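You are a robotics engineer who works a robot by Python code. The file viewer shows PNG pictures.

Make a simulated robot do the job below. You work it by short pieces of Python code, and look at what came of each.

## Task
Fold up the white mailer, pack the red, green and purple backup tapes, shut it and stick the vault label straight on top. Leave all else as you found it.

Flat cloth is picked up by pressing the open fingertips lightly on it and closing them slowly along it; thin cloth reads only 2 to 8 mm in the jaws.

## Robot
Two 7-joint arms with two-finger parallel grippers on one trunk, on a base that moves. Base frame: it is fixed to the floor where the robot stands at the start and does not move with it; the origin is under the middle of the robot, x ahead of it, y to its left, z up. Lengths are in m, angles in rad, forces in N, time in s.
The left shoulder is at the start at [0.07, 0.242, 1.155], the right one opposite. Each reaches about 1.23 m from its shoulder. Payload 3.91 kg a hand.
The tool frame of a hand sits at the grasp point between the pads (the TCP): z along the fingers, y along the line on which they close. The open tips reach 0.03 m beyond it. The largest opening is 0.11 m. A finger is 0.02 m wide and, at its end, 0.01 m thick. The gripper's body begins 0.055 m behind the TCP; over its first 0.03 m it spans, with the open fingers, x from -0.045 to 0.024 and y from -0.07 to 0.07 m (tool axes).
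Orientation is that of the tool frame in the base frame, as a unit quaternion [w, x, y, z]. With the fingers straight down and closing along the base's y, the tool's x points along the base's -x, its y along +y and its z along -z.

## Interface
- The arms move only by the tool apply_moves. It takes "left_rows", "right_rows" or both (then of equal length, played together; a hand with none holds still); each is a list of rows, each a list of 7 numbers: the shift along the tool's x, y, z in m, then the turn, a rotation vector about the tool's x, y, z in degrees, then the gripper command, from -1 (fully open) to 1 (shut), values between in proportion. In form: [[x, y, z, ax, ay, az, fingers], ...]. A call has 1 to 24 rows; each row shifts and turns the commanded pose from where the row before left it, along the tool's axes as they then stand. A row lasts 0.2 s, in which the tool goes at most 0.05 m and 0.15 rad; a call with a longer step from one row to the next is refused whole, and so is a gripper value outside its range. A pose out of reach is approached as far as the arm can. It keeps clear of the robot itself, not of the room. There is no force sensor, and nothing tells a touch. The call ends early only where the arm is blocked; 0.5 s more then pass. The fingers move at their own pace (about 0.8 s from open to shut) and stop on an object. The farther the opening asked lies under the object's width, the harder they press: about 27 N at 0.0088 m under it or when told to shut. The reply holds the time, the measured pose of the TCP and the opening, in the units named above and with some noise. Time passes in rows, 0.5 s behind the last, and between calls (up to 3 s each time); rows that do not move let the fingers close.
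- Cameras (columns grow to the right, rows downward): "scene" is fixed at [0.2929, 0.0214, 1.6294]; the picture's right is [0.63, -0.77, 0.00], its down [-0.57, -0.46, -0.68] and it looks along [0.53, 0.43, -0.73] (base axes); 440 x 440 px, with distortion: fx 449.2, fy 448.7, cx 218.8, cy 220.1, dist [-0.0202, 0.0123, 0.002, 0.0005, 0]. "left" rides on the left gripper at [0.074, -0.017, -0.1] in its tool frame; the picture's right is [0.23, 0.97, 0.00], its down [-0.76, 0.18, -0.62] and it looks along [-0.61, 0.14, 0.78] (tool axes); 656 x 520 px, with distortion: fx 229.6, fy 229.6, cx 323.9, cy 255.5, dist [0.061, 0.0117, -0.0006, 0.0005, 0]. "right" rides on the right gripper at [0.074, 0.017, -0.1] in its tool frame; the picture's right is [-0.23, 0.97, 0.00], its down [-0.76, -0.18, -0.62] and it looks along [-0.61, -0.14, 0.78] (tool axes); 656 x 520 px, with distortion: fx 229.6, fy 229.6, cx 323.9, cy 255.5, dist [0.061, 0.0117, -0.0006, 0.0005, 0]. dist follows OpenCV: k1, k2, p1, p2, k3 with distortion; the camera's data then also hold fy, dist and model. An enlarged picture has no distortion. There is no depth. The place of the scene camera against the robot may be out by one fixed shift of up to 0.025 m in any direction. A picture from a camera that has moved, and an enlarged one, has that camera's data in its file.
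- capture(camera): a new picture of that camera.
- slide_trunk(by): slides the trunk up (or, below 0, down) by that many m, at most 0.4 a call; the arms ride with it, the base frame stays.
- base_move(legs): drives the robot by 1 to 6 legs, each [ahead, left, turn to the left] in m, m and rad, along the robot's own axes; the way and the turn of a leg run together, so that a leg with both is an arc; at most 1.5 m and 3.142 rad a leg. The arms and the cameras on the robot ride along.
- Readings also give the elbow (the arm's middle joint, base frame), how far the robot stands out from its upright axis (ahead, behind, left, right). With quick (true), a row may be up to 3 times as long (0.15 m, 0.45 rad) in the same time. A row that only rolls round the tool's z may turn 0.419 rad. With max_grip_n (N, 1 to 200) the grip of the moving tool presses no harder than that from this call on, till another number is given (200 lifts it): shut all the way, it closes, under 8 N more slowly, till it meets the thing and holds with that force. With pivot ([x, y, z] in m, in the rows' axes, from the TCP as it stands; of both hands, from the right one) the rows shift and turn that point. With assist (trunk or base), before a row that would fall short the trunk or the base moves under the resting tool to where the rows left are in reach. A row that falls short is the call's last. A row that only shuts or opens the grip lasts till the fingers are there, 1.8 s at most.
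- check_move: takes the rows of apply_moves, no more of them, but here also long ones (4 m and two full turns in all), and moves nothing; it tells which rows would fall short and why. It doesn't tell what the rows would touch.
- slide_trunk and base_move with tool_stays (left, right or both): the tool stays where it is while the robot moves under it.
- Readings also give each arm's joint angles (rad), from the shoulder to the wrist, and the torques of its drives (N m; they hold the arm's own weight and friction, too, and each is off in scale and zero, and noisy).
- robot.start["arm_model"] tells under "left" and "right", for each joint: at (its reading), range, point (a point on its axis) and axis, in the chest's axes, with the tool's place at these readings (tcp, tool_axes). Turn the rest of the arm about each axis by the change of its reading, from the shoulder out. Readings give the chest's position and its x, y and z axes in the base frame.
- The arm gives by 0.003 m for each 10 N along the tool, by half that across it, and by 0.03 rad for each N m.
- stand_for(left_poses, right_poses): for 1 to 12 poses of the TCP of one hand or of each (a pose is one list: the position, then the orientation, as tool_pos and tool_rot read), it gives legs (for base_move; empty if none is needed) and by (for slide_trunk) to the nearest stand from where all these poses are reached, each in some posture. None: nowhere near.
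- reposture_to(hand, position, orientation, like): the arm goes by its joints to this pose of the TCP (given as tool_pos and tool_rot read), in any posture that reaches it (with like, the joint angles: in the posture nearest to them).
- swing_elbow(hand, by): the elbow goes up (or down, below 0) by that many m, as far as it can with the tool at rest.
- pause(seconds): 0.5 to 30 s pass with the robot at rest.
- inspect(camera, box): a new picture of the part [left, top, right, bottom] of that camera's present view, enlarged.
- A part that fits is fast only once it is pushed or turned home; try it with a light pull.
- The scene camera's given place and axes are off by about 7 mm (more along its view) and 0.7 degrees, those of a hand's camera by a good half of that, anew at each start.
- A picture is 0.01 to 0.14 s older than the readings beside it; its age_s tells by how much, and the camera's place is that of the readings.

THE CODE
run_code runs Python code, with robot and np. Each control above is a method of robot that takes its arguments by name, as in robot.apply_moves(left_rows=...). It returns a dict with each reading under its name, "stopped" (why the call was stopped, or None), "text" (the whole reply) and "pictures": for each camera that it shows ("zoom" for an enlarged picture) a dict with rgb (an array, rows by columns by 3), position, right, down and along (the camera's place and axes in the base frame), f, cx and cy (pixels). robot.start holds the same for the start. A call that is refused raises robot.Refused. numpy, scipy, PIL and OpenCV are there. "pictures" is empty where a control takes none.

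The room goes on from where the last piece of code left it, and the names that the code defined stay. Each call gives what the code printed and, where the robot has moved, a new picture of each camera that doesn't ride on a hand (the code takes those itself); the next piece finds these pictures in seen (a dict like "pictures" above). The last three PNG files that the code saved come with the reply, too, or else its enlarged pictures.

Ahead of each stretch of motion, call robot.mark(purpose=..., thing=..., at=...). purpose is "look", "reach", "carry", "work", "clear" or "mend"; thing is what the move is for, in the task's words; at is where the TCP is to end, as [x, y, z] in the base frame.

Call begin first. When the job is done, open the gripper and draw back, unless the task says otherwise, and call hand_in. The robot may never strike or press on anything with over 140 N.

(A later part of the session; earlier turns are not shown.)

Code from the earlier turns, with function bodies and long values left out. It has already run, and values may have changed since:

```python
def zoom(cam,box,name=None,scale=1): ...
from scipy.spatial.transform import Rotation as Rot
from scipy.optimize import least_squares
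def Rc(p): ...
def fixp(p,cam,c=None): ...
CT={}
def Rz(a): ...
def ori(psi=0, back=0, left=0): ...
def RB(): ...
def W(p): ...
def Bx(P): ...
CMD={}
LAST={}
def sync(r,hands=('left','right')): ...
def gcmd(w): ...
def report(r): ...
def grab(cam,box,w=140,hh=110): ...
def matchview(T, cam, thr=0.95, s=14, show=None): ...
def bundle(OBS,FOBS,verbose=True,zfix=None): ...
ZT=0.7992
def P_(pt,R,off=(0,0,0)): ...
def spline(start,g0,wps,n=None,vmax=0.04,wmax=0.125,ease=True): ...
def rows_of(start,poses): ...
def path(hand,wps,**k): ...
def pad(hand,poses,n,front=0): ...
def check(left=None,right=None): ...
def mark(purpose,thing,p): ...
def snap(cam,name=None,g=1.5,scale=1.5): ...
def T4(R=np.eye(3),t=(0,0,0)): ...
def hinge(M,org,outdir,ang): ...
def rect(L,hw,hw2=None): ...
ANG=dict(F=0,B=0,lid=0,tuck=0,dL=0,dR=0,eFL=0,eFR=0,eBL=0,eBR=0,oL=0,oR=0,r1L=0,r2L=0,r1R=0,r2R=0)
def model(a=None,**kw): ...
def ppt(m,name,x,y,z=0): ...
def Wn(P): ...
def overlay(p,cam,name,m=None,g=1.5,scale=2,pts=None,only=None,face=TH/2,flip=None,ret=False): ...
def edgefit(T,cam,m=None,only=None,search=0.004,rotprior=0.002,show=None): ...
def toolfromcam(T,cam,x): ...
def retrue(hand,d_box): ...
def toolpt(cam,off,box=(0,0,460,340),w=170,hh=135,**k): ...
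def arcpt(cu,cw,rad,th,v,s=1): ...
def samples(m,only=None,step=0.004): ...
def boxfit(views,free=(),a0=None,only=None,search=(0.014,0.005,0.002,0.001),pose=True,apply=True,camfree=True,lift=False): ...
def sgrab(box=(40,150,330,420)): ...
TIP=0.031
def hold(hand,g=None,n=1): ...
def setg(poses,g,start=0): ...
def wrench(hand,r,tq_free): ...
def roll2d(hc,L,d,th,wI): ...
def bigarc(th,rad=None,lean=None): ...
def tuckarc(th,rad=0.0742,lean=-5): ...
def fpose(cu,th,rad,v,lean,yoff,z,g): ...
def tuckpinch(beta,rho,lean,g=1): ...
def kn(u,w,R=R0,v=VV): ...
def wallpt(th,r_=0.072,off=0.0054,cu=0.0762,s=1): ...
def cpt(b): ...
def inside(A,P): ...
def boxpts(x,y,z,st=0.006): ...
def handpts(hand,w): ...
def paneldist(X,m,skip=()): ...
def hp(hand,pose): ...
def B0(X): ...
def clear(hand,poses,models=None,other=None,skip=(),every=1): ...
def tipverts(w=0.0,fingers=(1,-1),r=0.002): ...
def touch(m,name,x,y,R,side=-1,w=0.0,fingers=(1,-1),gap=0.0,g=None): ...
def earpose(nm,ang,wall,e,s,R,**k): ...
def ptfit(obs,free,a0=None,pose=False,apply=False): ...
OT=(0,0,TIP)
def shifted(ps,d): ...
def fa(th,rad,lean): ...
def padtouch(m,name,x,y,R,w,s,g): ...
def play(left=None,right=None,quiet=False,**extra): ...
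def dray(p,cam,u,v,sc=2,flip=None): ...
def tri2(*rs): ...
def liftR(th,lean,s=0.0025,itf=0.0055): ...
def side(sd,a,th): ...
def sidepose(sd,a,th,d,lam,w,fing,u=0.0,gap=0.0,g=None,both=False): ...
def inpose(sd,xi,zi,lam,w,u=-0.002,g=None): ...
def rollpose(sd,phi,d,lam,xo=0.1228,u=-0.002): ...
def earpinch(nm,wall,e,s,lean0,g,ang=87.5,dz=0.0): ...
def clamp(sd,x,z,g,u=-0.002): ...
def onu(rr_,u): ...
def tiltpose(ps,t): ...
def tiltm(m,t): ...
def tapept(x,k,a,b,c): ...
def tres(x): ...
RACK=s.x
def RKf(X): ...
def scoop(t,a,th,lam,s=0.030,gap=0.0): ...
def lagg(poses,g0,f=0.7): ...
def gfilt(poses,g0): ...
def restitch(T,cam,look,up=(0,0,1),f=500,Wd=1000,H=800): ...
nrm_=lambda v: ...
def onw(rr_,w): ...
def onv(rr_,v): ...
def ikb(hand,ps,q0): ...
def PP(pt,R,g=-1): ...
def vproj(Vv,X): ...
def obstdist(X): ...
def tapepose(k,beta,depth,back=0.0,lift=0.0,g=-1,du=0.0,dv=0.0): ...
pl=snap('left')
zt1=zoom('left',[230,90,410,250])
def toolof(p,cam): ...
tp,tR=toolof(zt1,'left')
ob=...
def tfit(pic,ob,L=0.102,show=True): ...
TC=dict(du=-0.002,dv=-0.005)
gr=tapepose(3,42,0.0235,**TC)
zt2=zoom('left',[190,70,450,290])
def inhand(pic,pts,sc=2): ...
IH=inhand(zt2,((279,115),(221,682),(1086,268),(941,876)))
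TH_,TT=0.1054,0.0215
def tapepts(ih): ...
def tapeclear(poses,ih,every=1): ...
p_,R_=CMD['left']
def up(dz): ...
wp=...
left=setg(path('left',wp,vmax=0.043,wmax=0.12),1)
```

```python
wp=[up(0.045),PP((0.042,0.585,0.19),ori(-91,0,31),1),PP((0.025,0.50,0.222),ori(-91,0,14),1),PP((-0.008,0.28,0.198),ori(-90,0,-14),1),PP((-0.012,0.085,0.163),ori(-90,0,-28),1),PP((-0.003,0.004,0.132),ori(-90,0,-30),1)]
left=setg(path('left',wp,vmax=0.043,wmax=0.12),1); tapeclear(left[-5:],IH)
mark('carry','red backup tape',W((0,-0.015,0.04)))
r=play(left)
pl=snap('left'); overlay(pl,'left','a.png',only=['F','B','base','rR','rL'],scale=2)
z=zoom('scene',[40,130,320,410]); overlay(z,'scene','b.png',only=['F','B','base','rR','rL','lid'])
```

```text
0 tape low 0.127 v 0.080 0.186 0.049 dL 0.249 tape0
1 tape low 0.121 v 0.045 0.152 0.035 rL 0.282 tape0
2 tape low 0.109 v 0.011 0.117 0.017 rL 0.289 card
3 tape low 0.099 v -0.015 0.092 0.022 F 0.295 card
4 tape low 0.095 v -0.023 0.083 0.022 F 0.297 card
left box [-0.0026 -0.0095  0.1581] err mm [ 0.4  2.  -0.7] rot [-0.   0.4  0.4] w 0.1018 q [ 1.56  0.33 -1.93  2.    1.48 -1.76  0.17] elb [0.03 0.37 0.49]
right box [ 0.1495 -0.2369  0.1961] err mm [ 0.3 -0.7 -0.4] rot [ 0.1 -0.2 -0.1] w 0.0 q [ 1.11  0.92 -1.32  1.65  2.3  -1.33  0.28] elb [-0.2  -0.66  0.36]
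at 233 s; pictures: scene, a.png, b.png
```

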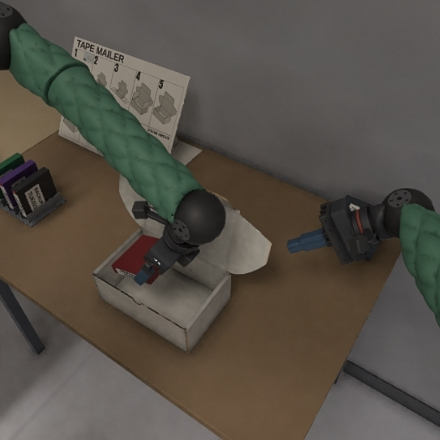

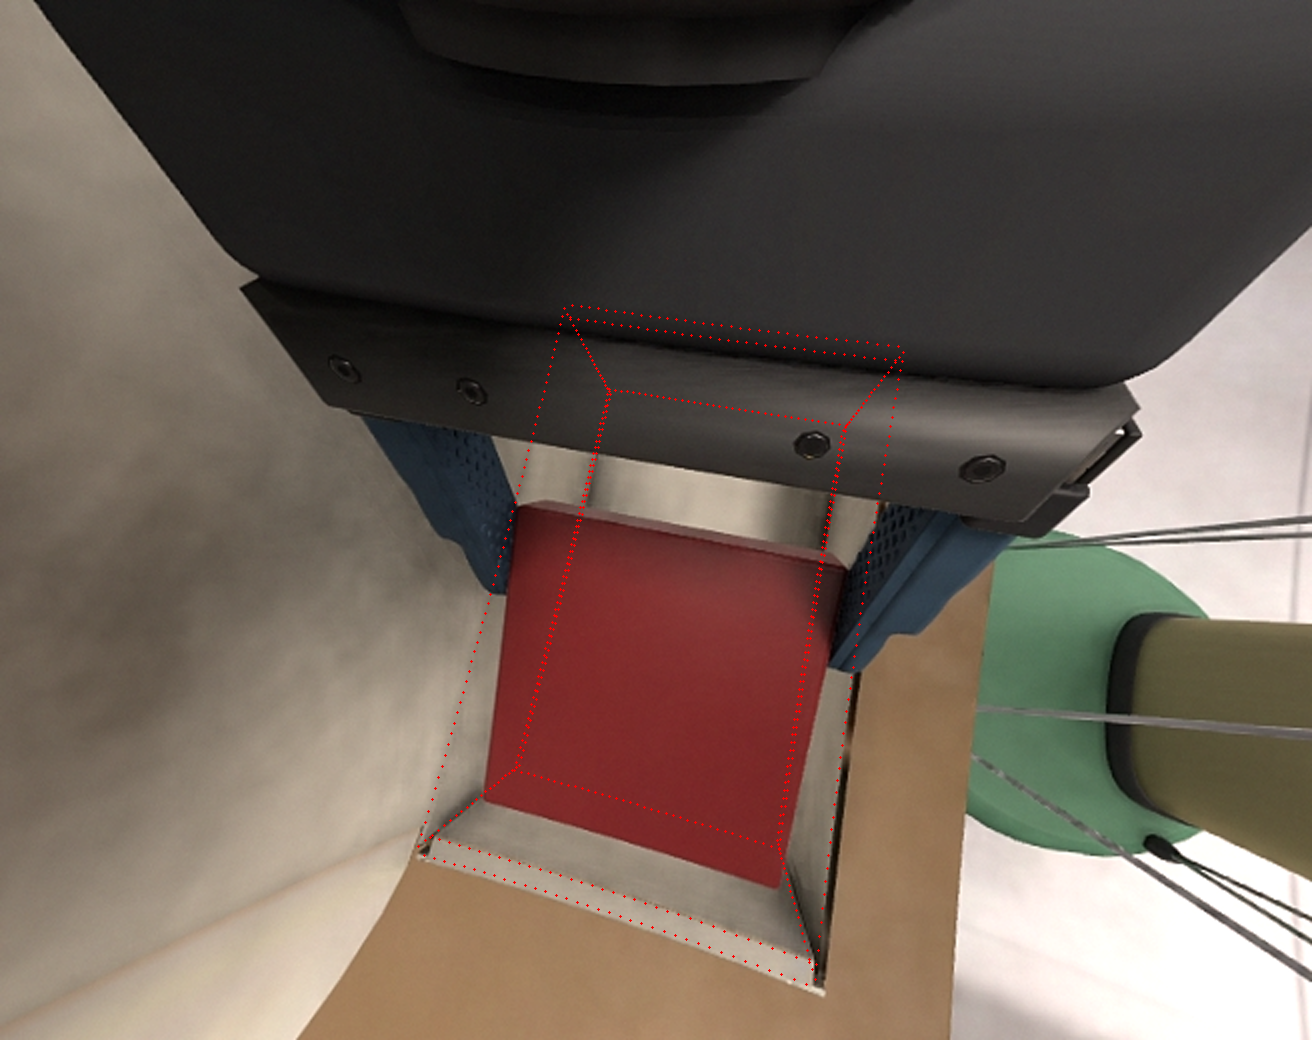

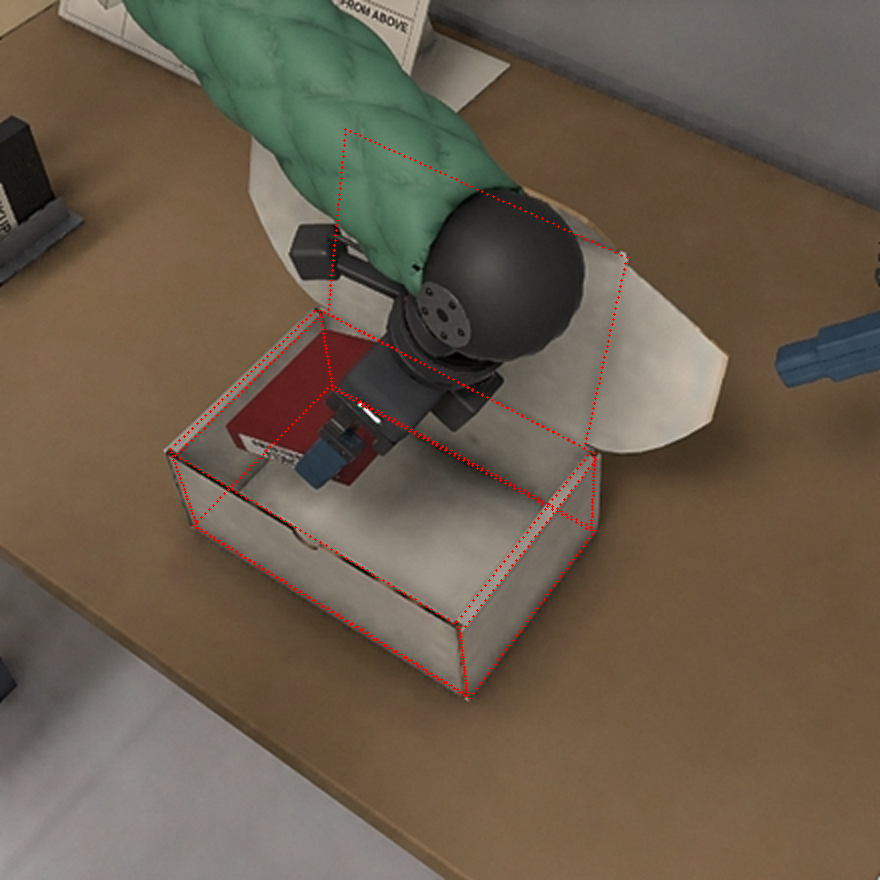

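```python
print(ANG); print(LAST['r']['text'])
pl=snap('left'); overlay(pl,'left','a.png',only=['F','B','base','rR','rL'],scale=2)
z=zoom('scene',[40,130,320,410]); overlay(z,'scene','b.png',only=['F','B','base','rR','rL','lid'])
pr=snap('right','c.png')
```

```text
{'F': 89.55442157779731, 'B': 88.94057372579321, 'lid': -16.500627746187025, 'tuck': 51.049984179798514, 'dL': 0, 'dR': 0, 'eFL': 85.5, 'eFR': 90.32394746530419, 'eBL': 85, 'eBR': 89.7670271085607, 'oL': 90, 'oR': 90, 'r1L': 90, 'r2L': 90, 'r1R': 92, 'r2R': 88}
clock: 232.8
left_tool_pos: [0.6378, 0.4602, 0.9573]
left_tool_rot: [-0.195, 0.644, 0.72, 0.17]
left_width: 0.1018
left_joint angles: [1.555, 0.326, -1.932, 2.005, 1.482, -1.761, 0.173]
left_joint torques: [48.81, 2.79, 13.41, 3.06, 0.56, -1.43, -0.36]
left_elbow: [0.6294, 0.8373, 1.2919]
right_tool_pos: [0.8132, 0.2503, 0.9953]
right_tool_rot: [-0.191, -0.134, 0.865, 0.445]
right_width: 0.0
right_joint angles: [1.11, 0.923, -1.318, 1.648, 2.3, -1.328, 0.279]
right_joint torques: [43.13, 10.07, 17.78, 0.0, 1.29, -0.14, 0.39]
right_elbow: [0.5111, -0.2085, 1.1628]
left joints allow a turn about the tool's z of: [3.142, -2.793]
trunk travel left (down, up): [-0.76, 0.18]
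robot x, y, heading: [0.0692, 0.4102, 0.074]
stands out: [0.869, 0.27, 0.462, 0.746]
chest position: [0.0819, 0.4121, 1.3136]
chest axes: [[0.9971, 0.0756, -0.0101], [-0.0756, 0.9971, 0.0026], [0.0103, -0.0018, 0.9999]]
at 233 s; pictures: a.png, b.png, c.png
```

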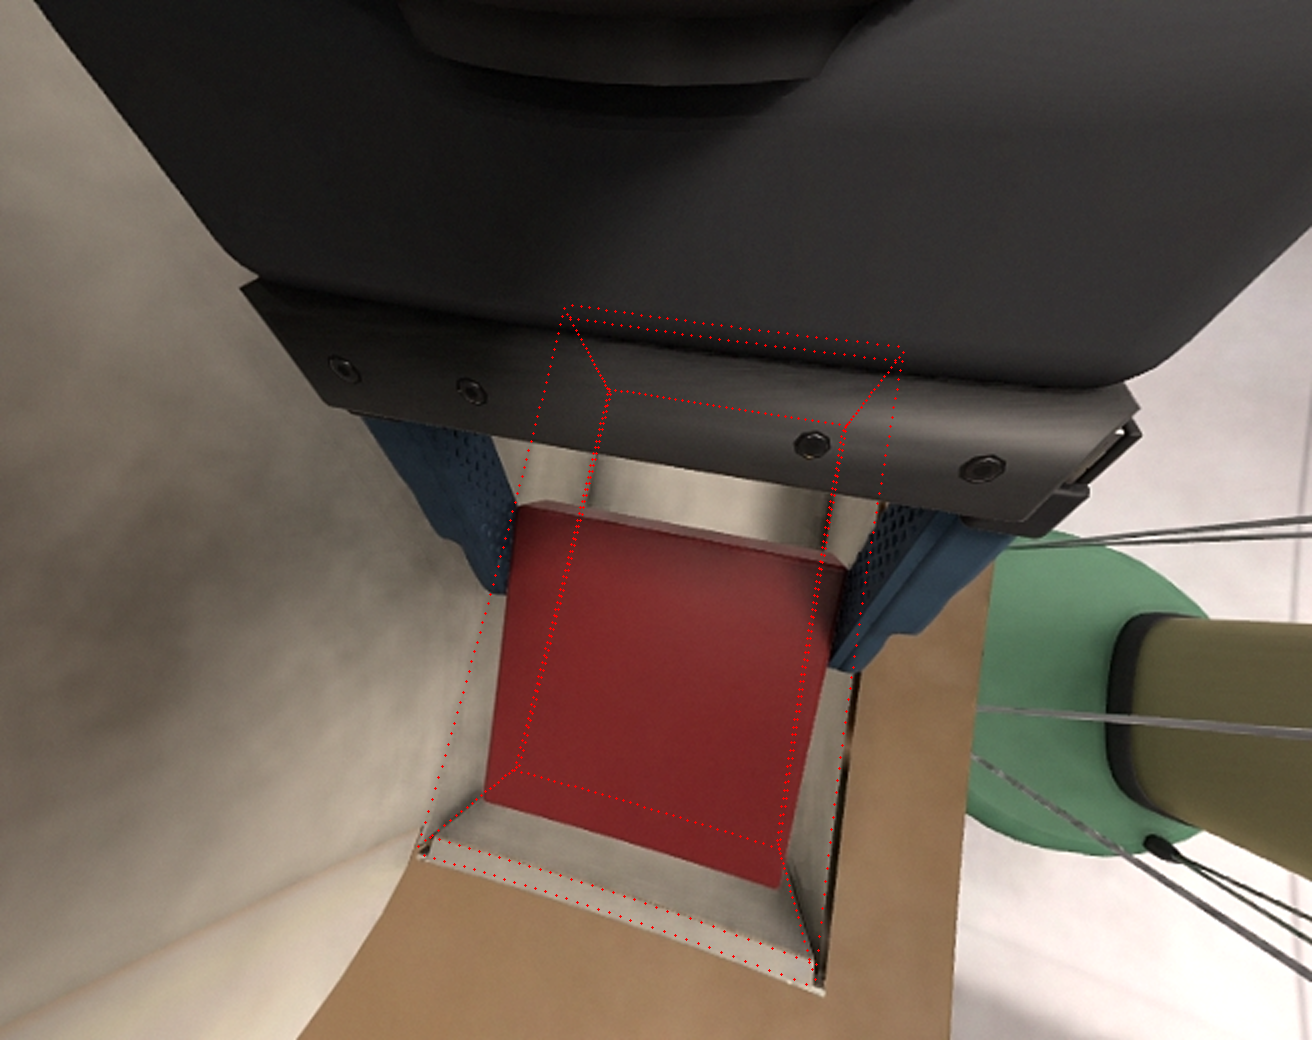

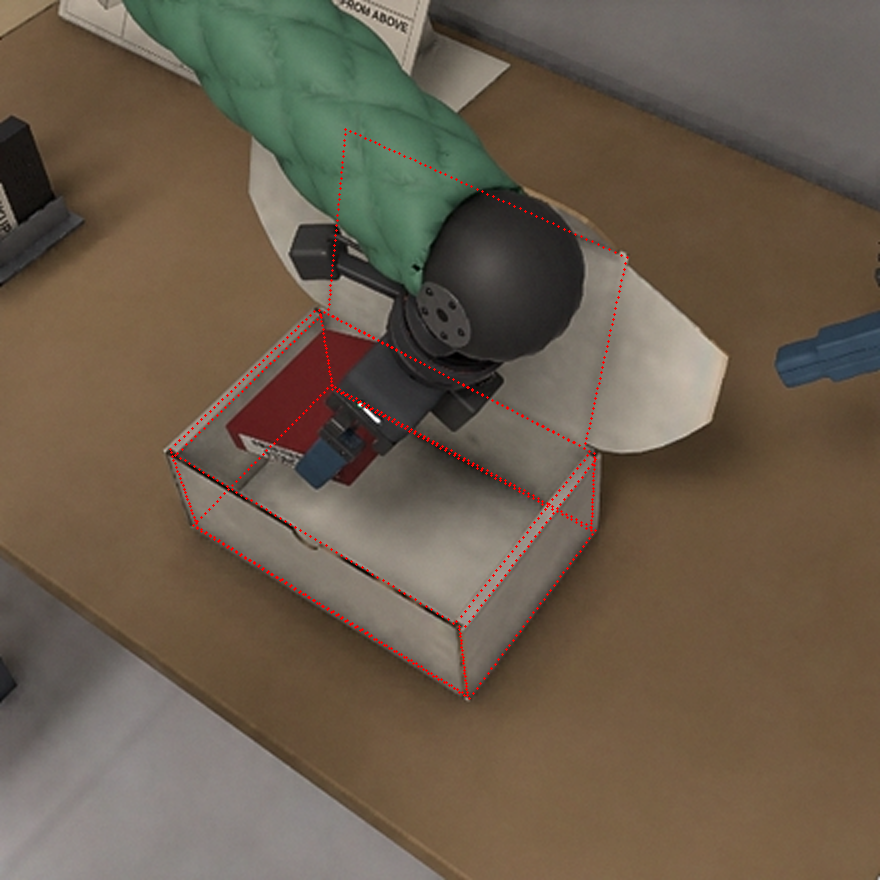

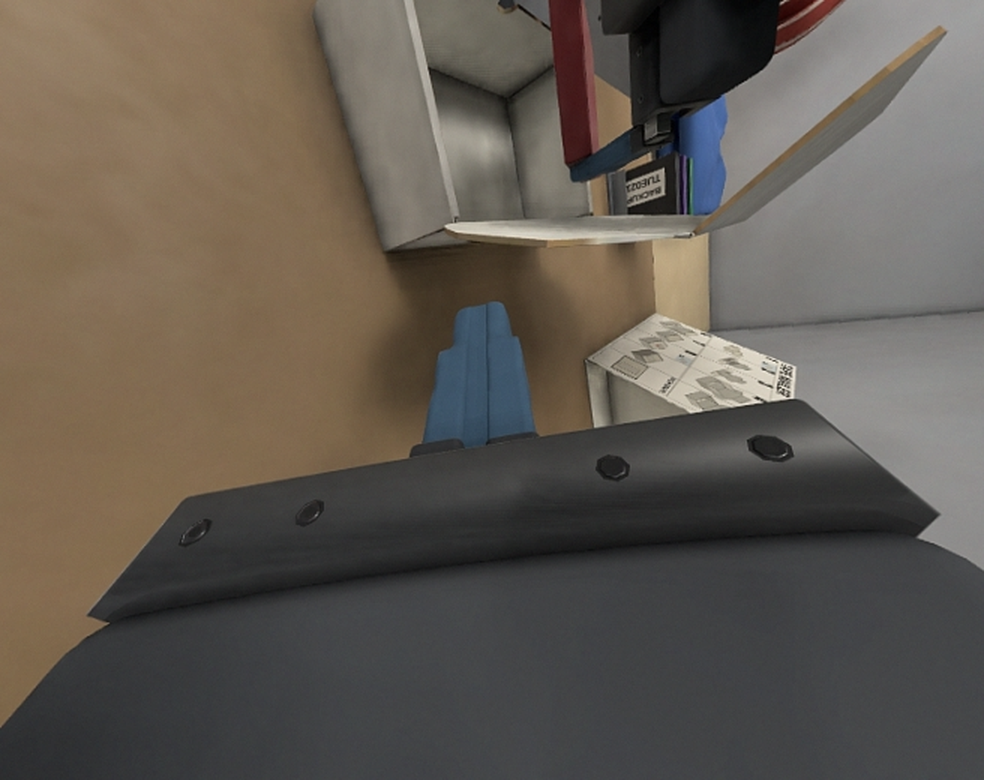

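```python
for lean in(-30,-36):
    wp=[PP((-0.001,0.0,0.09),ori(-90,0,-30),1),PP((0,0.0,0.042),ori(-90,0,-30),1),PP((0,0.0,0.0145),ori(-90,0,lean),1)]
    left=setg(path('left',wp,vmax=0.025,wmax=0.12),1); print(len(left)); clear('left',left); tapeclear(left,IH); check(left)
    q0=np.array(LAST['r']['left_joint angles'])
    print(ikb('left',left[-1],q0))
```

```text
6
0 [-0.002 -0.013  0.15 ] low 118 other 144 disp 323 | 
1 [-0.001 -0.015  0.126] low 94 other 137 disp 313 | 
2 [-0.001 -0.016  0.1  ] low 68 other 135 disp 305 | 
3 [-0.    -0.016  0.074] low 42 other 126 disp 297 |  body:lid15
4 [ 0.    -0.015  0.05 ] low 18 other 121 disp 291 |  f+:base16 f-:base16 body:F9
5 [ 0.    -0.015  0.041] low 9 other 120 disp 289 |  f+:base7 f-:base7 body:F8
0 tape low 0.087 v -0.025 0.082 0.022 F 0.296 card
1 tape low 0.063 v -0.027 0.080 0.023 F 0.291 card
2 tape low 0.037 v -0.027 0.079 0.024 F 0.284 card
3 tape low 0.011 v -0.027 0.079 0.008 base 0.278 card
4 tape low -0.013 v -0.027 0.079 0.0 base 0.274 card
5 tape low -0.022 v -0.027 0.079 0.0 base 0.272 card
every row is in reach
(array([ 1.43,  0.27, -2.04,  1.85,  1.35, -1.64,  0.12]), np.float64(0.0), np.float64(0.36), array([0.03, 0.34, 0.43]))
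6
0 [-0.002 -0.013  0.15 ] low 118 other 144 disp 323 | 
1 [-0.001 -0.015  0.126] low 93 other 137 disp 313 | 
2 [-0.001 -0.016  0.099] low 67 other 135 disp 304 | 
3 [-0.    -0.015  0.073] low 40 other 126 disp 297 |  body:lid14
4 [ 0.    -0.017  0.048] low 17 other 112 disp 286 |  f+:base14 f-:base14 body:F9
5 [ 0.    -0.018  0.04 ] low 8 other 108 disp 283 |  f+:base6 f-:base6 body:rR2 wrist:rR9
0 tape low 0.087 v -0.025 0.082 0.022 F 0.296 card
1 tape low 0.062 v -0.027 0.080 0.023 F 0.29 card
2 tape low 0.036 v -0.027 0.079 0.024 F 0.284 card
3 tape low 0.009 v -0.027 0.079 0.006 base 0.278 card
4 tape low -0.009 v -0.027 0.081 0.0 base 0.274 card
5 tape low -0.014 v -0.027 0.081 0.0 base 0.273 card
every row is in reach
(array([ 1.46,  0.2 , -2.1 ,  1.81,  1.41, -1.69,  0.14]), np.float64(0.0), np.float64(0.32), array([0.03, 0.3 , 0.44]))
at 233 s; pictures: scene
```

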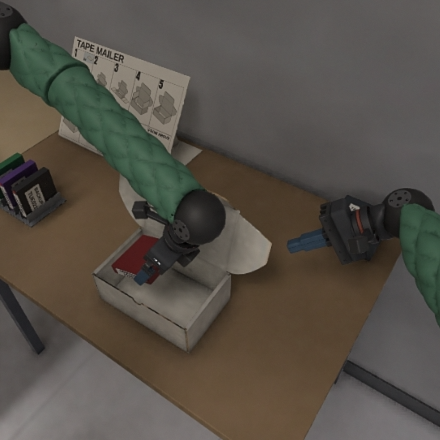

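```python
wp=[PP((-0.001,-0.002,0.09),ori(-90,0,-30),1),PP((-0.0005,-0.004,0.042),ori(-90,0,-30),1),PP((-0.0005,-0.004,0.0155),ori(-90,0,-31),1)]
left=setg(path('left',wp,vmax=0.017,wmax=0.12),1); print(len(left)); clear('left',left[-2:])
tq0=np.array(LAST['r']['left_joint torques'])
mark('carry','red backup tape',left[-1][0])
r=play(left); print(r['left_joint torques'])
pl=snap('left'); overlay(pl,'left','a.png',only=['F','B','base','rR','rL'],scale=2)
z=zoom('scene',[40,130,320,410]); overlay(z,'scene','b.png',only=['F','B','base','rR','rL','lid'])
pr=snap('right','c.png')
```

```text
9
0 [-0.    -0.02   0.046] low 14 other 116 disp 288 |  f+:base12 f-:base12 body:F8
1 [-0.    -0.02   0.042] low 10 other 116 disp 287 |  f+:base8 f-:base8 body:F8
left box [-0.0012 -0.0197  0.0416] err mm [-0.7  0.2 -0.5] rot [0.9 0.  0.4] w 0.1018 q [ 1.43  0.26 -2.03  1.87  1.35 -1.7   0.16] elb [0.03 0.34 0.43]
right box [ 0.1494 -0.2366  0.196 ] err mm [ 0.3 -0.5 -0.5] rot [ 0.1 -0.2 -0.1] w 0.0 q [ 1.11  0.92 -1.32  1.65  2.3  -1.33  0.28] elb [-0.2  -0.66  0.36]
[46.22, 3.85, 10.84, 4.42, 0.18, -0.65, -0.37]
at 235 s; pictures: scene, a.png, b.png, c.png
```

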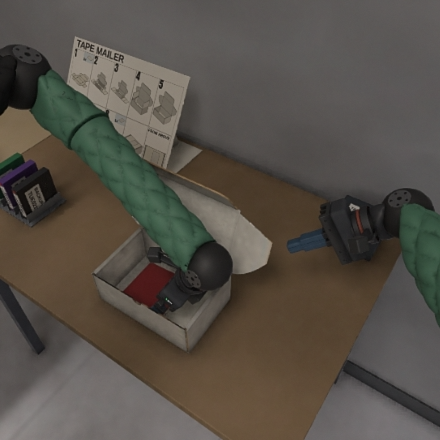

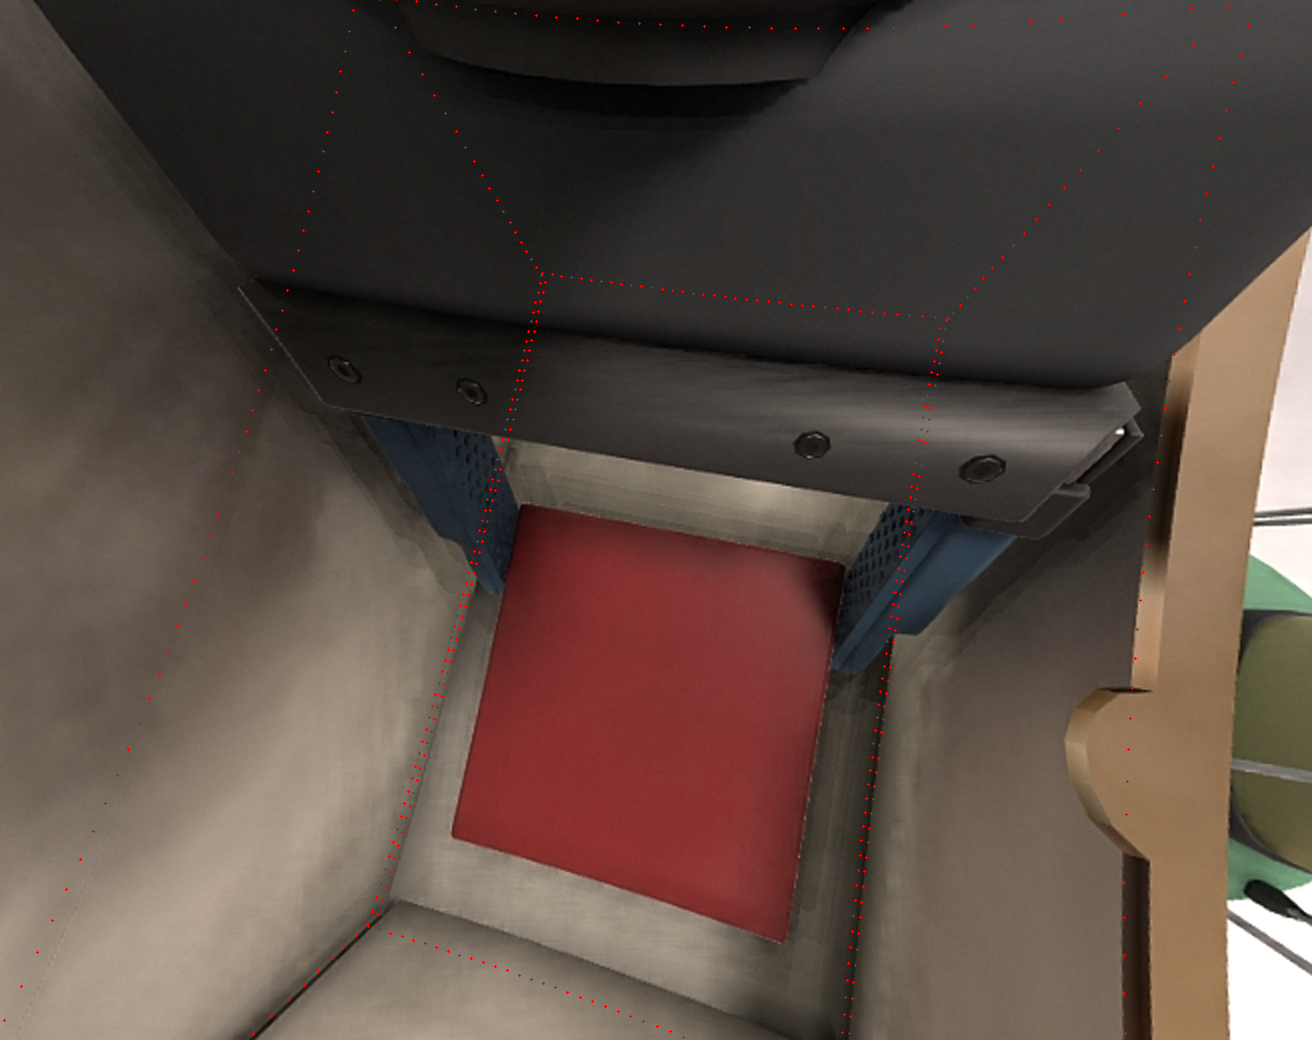

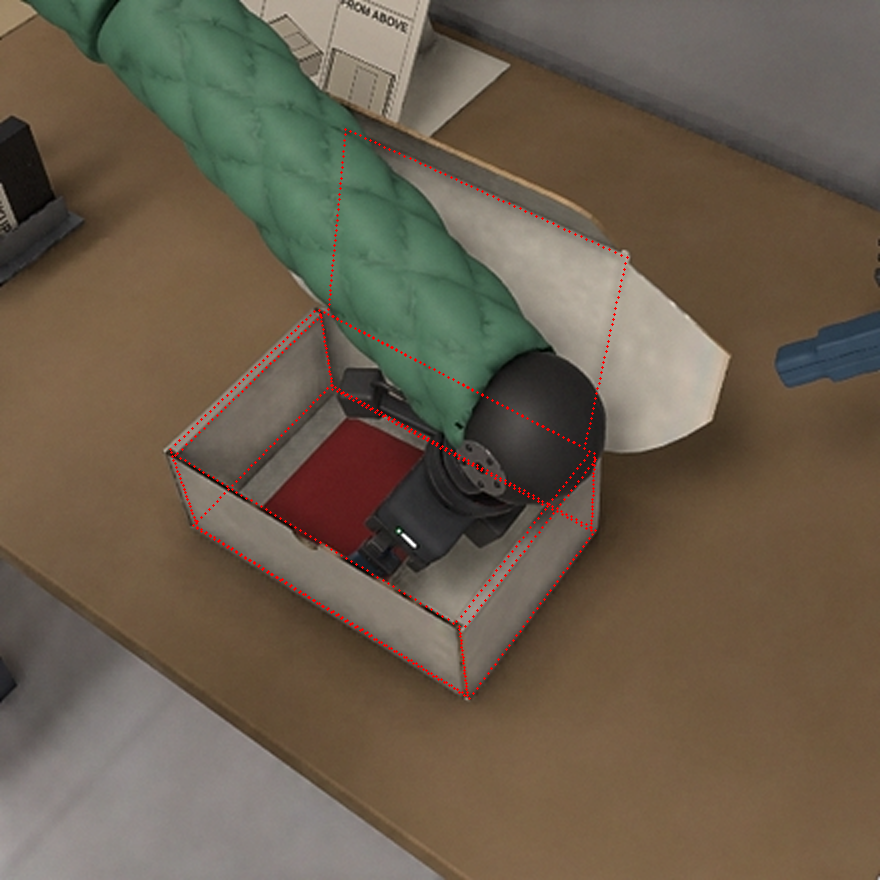

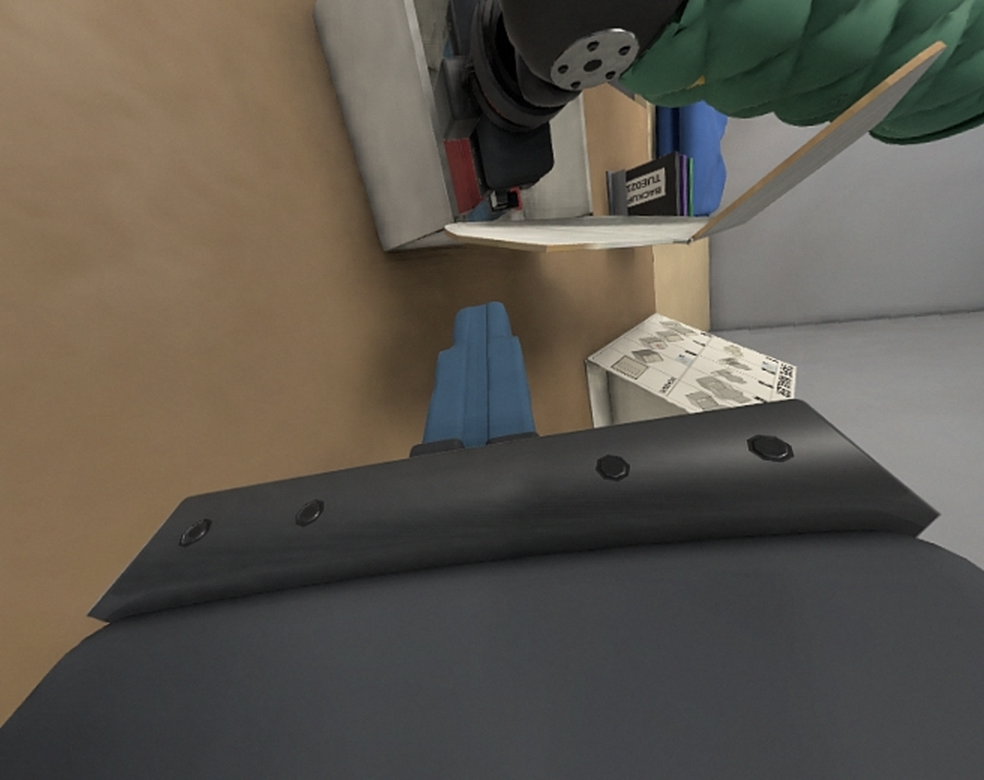

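```python
INRACK=[0,1,2]
p_,R_=CMD['left']
rel=[(p_,R_,-1)]
pre=tapepose(2,44,0.0235,0.04,**TC)
wp=[PP((-0.001,-0.002,0.075),ori(-90,0,-30),-1),PP((-0.008,0.02,0.135),ori(-90,0,-27),-1),PP((-0.012,0.16,0.165),ori(-90,0,-12),-1),PP((0.015,0.40,0.175),ori(-91,0,20),-1),PP((0.038,0.515,0.152),ori(-91,0,39),-1),pre]
print(Bx(pre[0]+pre[1]@np.array(OT)))
left=setg(path('left',wp,vmax=0.045,wmax=0.125),-1); print(len(left)); clear('left',left); check(left)
gr=tapepose(2,44,0.0235,**TC); clear('left',[gr])
```

```text
[0.045  0.5683 0.1123]
20
0 [-0.001 -0.02   0.053] low 20 other 117 disp 289 |  f+:B6 f-:F4 body:F8
1 [-0.001 -0.019  0.083] low 51 other 127 disp 298 |  f+:B7 f-:F5 body:lid18
2 [-0.003 -0.013  0.125] low 92 other 140 disp 315 |  f+:lid14 f-:F8
3 [-0.008  0.004  0.161] low 129 other 169 card 327 | 
4 [-0.011  0.032  0.175] low 142 other 205 card 317 | 
5 [-0.014  0.074  0.186] low 153 other 252 card 301 | 
6 [-0.014  0.12   0.192] low 159 other 299 card 285 | 
7 [-0.011  0.162  0.196] low 163 other 342 tape0 260 | 
8 [-0.007  0.202  0.198] low 166 other 384 tape0 224 | 
9 [-0.003  0.243  0.2  ] low 168 other 426 tape0 188 | 
10 [0.002 0.284 0.202] low 170 other 469 tape0 153 | 
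11 [0.006 0.325 0.203] low 170 other 513 tape0 120 | 
12 [0.01  0.365 0.204] low 171 other 555 tape0 90 | 
13 [0.014 0.406 0.204] low 171 other 592 tape0 69 | 
14 [0.02  0.446 0.201] low 168 other 629 tape0 61 | 
15 [0.029 0.486 0.192] low 160 other 666 tape1 53 | 
16 [0.036 0.524 0.18 ] low 148 other 702 tape1 42 | 
17 [0.041 0.558 0.162] low 132 other 735 tape2 24 | 
18 [0.045 0.582 0.142] low 112 other 759 tape2 10 | 
19 [0.046 0.59  0.135] low 105 other 766 tape2 10 | 
every row is in reach
0 [0.045 0.562 0.106] low 76 other 742 tape2 1 | 
at 235 s; pictures: scene
```

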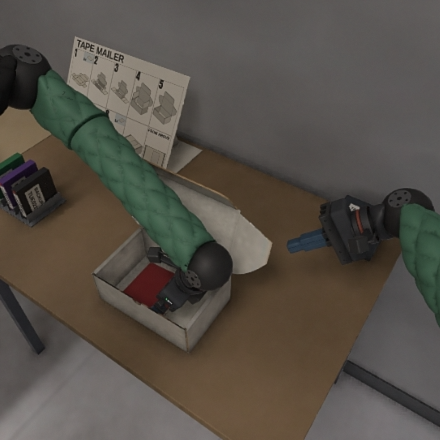

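```python
mark('clear','red backup tape',left[2][0])
r=play(rel+left[:3],quiet=True); print(r['left_width'])
if not r.get('bad'):
    mark('reach','green backup tape',gr[0])
    r=play(left[3:])
zt1=zoom('left',[190,70,450,290]); overlay(zt1,'left','a.png',only=[],scale=2,g=2)
pl=snap('left','b.png')
z=zoom('scene',[40,130,320,410]); overlay(z,'scene','c.png',only=['F','B','base','rR','rL','lid'])
```

```text
0.1098
left box [0.0441 0.59   0.1321] err mm [-1.6  0.2 -2.5] rot [0.1 0.  0.2] w 0.1098 q [ 1.38  1.5  -1.83  1.66  2.36 -1.12 -1.77] elb [-0.41  0.78  0.5 ]
right box [ 0.148  -0.2345  0.1965] err mm [-1.2  1.6  0. ] rot [-0.1 -0.2  0.1] w 0.0 q [ 1.1   0.92 -1.32  1.64  2.3  -1.33  0.27] elb [-0.2  -0.66  0.37]
at 242 s; pictures: scene, a.png, b.png, c.png
```

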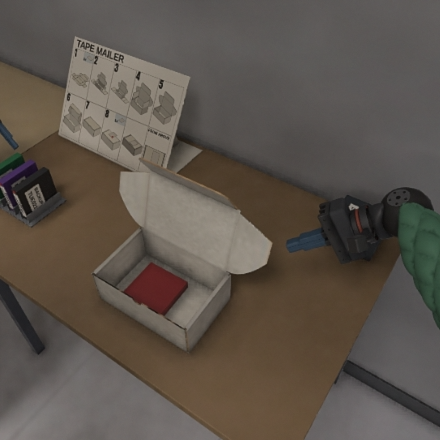

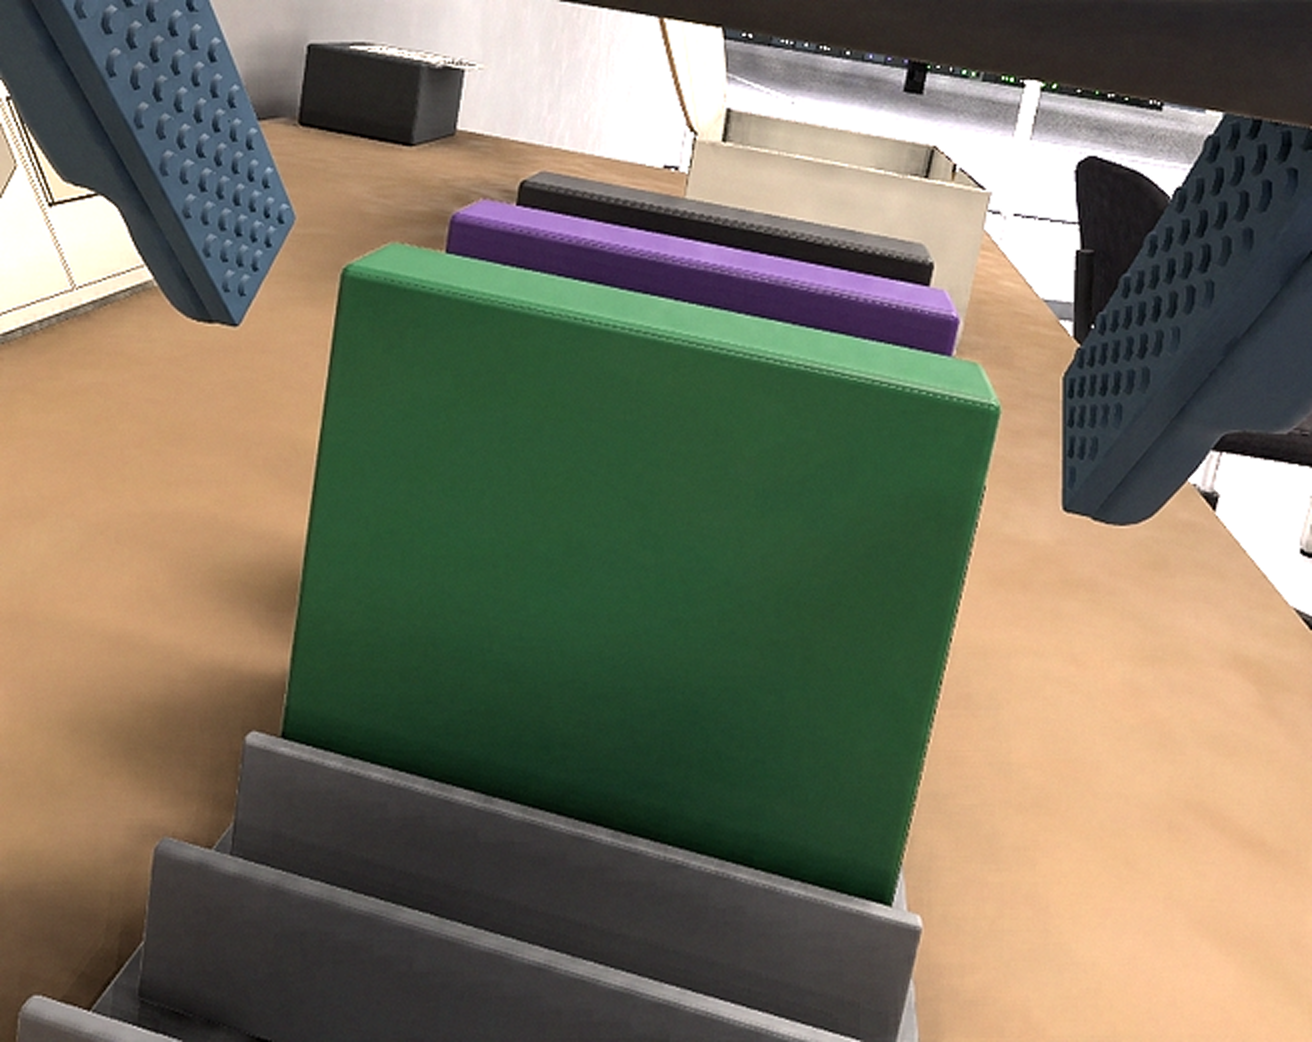

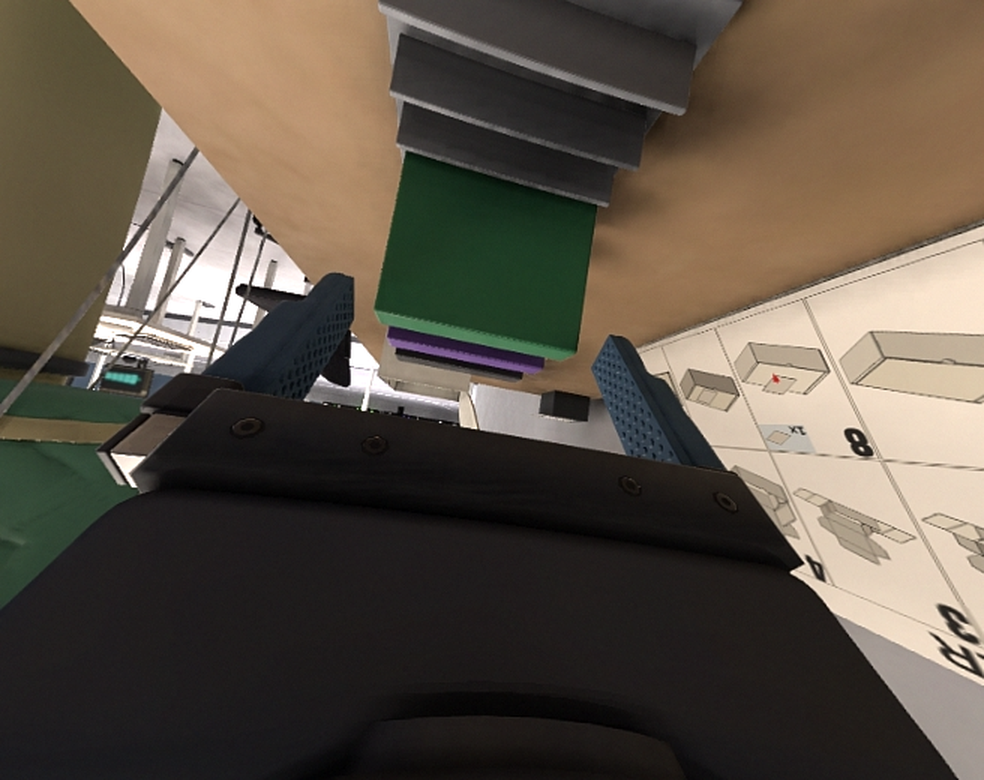

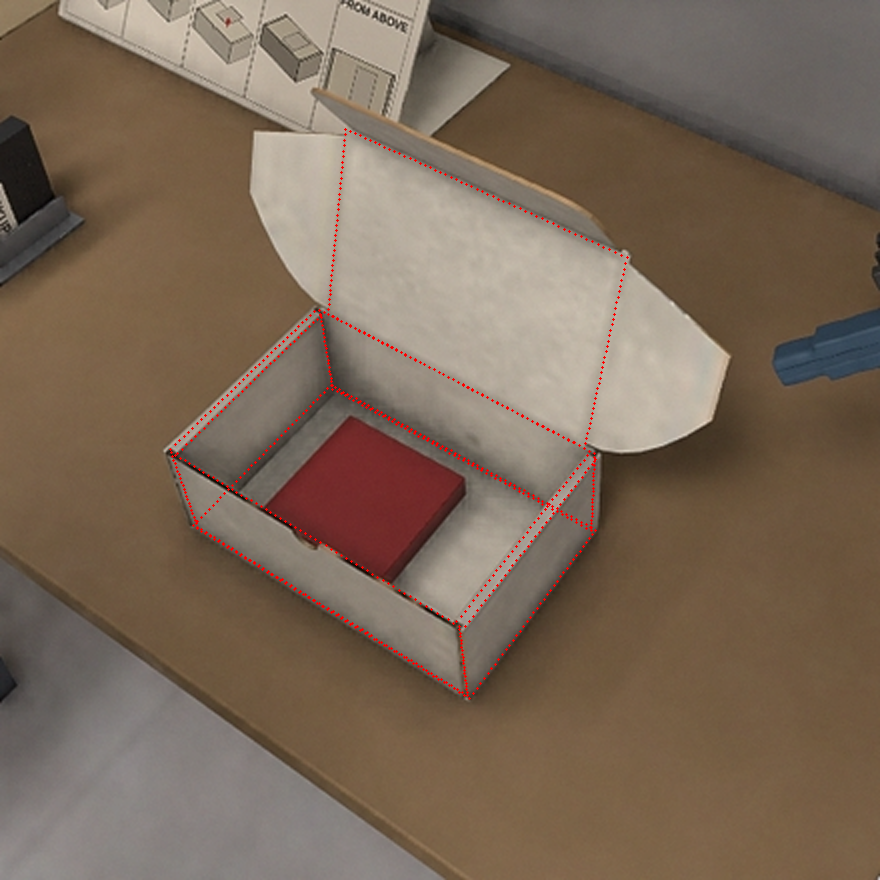

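```python
ob=[(2,1,1,341,270),(2,-1,1,1000,406),(2,1,-1,390,242),(2,-1,-1,981,362),(1,1,1,450,214),(1,-1,1,960,317),(1,-1,-1,944,289),(1,1,-1,481,199),(0,-1,1,934,262),(0,1,1,518,183)]
x=tfit(zt1,ob,0.102)
tp,tR=toolof(zt1,'left'); print('picture tool vs cmd',1000*Rz(RACK[2]).T@(tp-CMD['left'][0]),np.degrees(Rot.from_matrix(tR@CMD['left'][1].T).as_rotvec()))
zdisp1=zoom('left',[355,225,405,280]); overlay(zdisp1,'left','a.png',only=[],scale=2,g=1.2)
```

```text
du dv dw mm [-3.3 -5.5  1.2] yaw 0.48 res [0.4 0.1 0.3 0.2 0.2 0.1 0.3 0.1 0.1 0.1]
picture tool vs cmd [-1.9757  1.439  -2.045 ] [ 0.1675 -0.0394  0.207 ]
at 242 s; pictures: a.png
```

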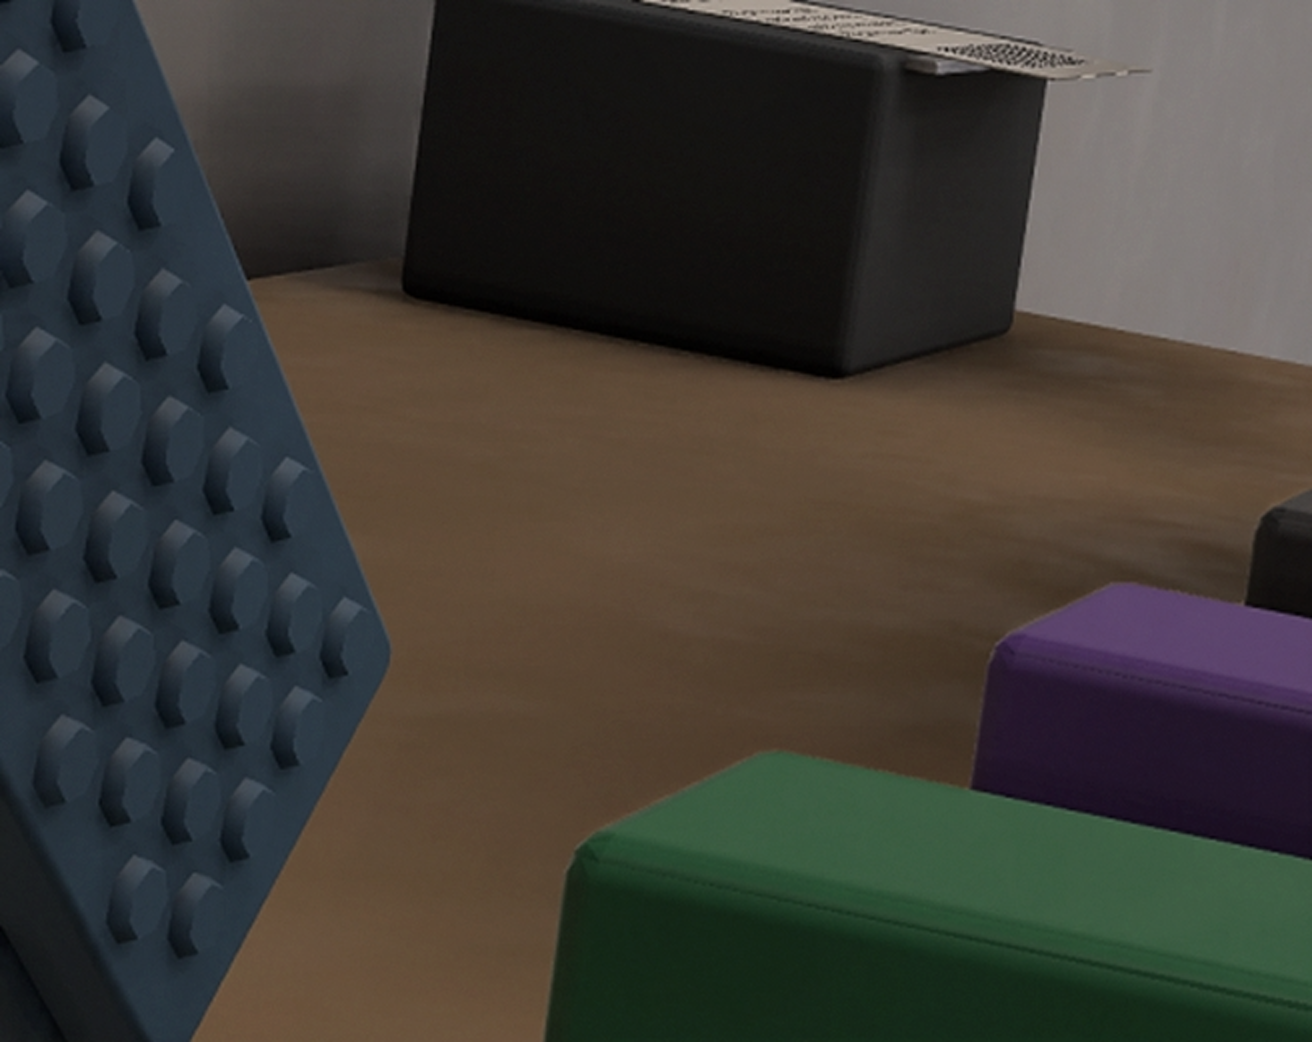

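```python
zdisp1=zoom('left',[345,250,405,295]); overlay(zdisp1,'left','b.png',only=[],scale=2,g=1.2)
TC=dict(du=-0.0018,dv=-0.006)
gr=tapepose(2,44,0.0225,**TC)
left=[tapepose(2,44,0.0225,b_,**TC) for b_ in(0.033,0.02,0.007,0.0)]+[(gr[0],gr[1],1)]
clear('left',left[-2:-1])
X=np.concatenate([v for k,v in hp('left',left[-2]).items() if k[0]!='f']); print(obstdist(X))
r=play(left)
zt2=zoom('left',[190,70,450,290]); overlay(zt2,'left','a.png',only=[],scale=2,g=2)
```

```text
0 [0.045 0.561 0.107] low 77 other 741 tape2 1 | 
(np.float64(0.01399900225664685), 'bundle')
left box [0.0445 0.5611 0.106 ] err mm [-0.6  0.1 -0.8] rot [-0.1  0.2  0.2] w 0.1016 q [ 1.33  1.47 -1.83  1.69  2.36 -1.05 -1.77] elb [-0.39  0.77  0.49]
right box [ 0.1481 -0.2344  0.1964] err mm [-1.1  1.7 -0.1] rot [-0.1 -0.2  0.1] w 0.0 q [ 1.1   0.92 -1.32  1.64  2.3  -1.33  0.27] elb [-0.2  -0.66  0.37]
at 244 s; pictures: scene, b.png, a.png
```

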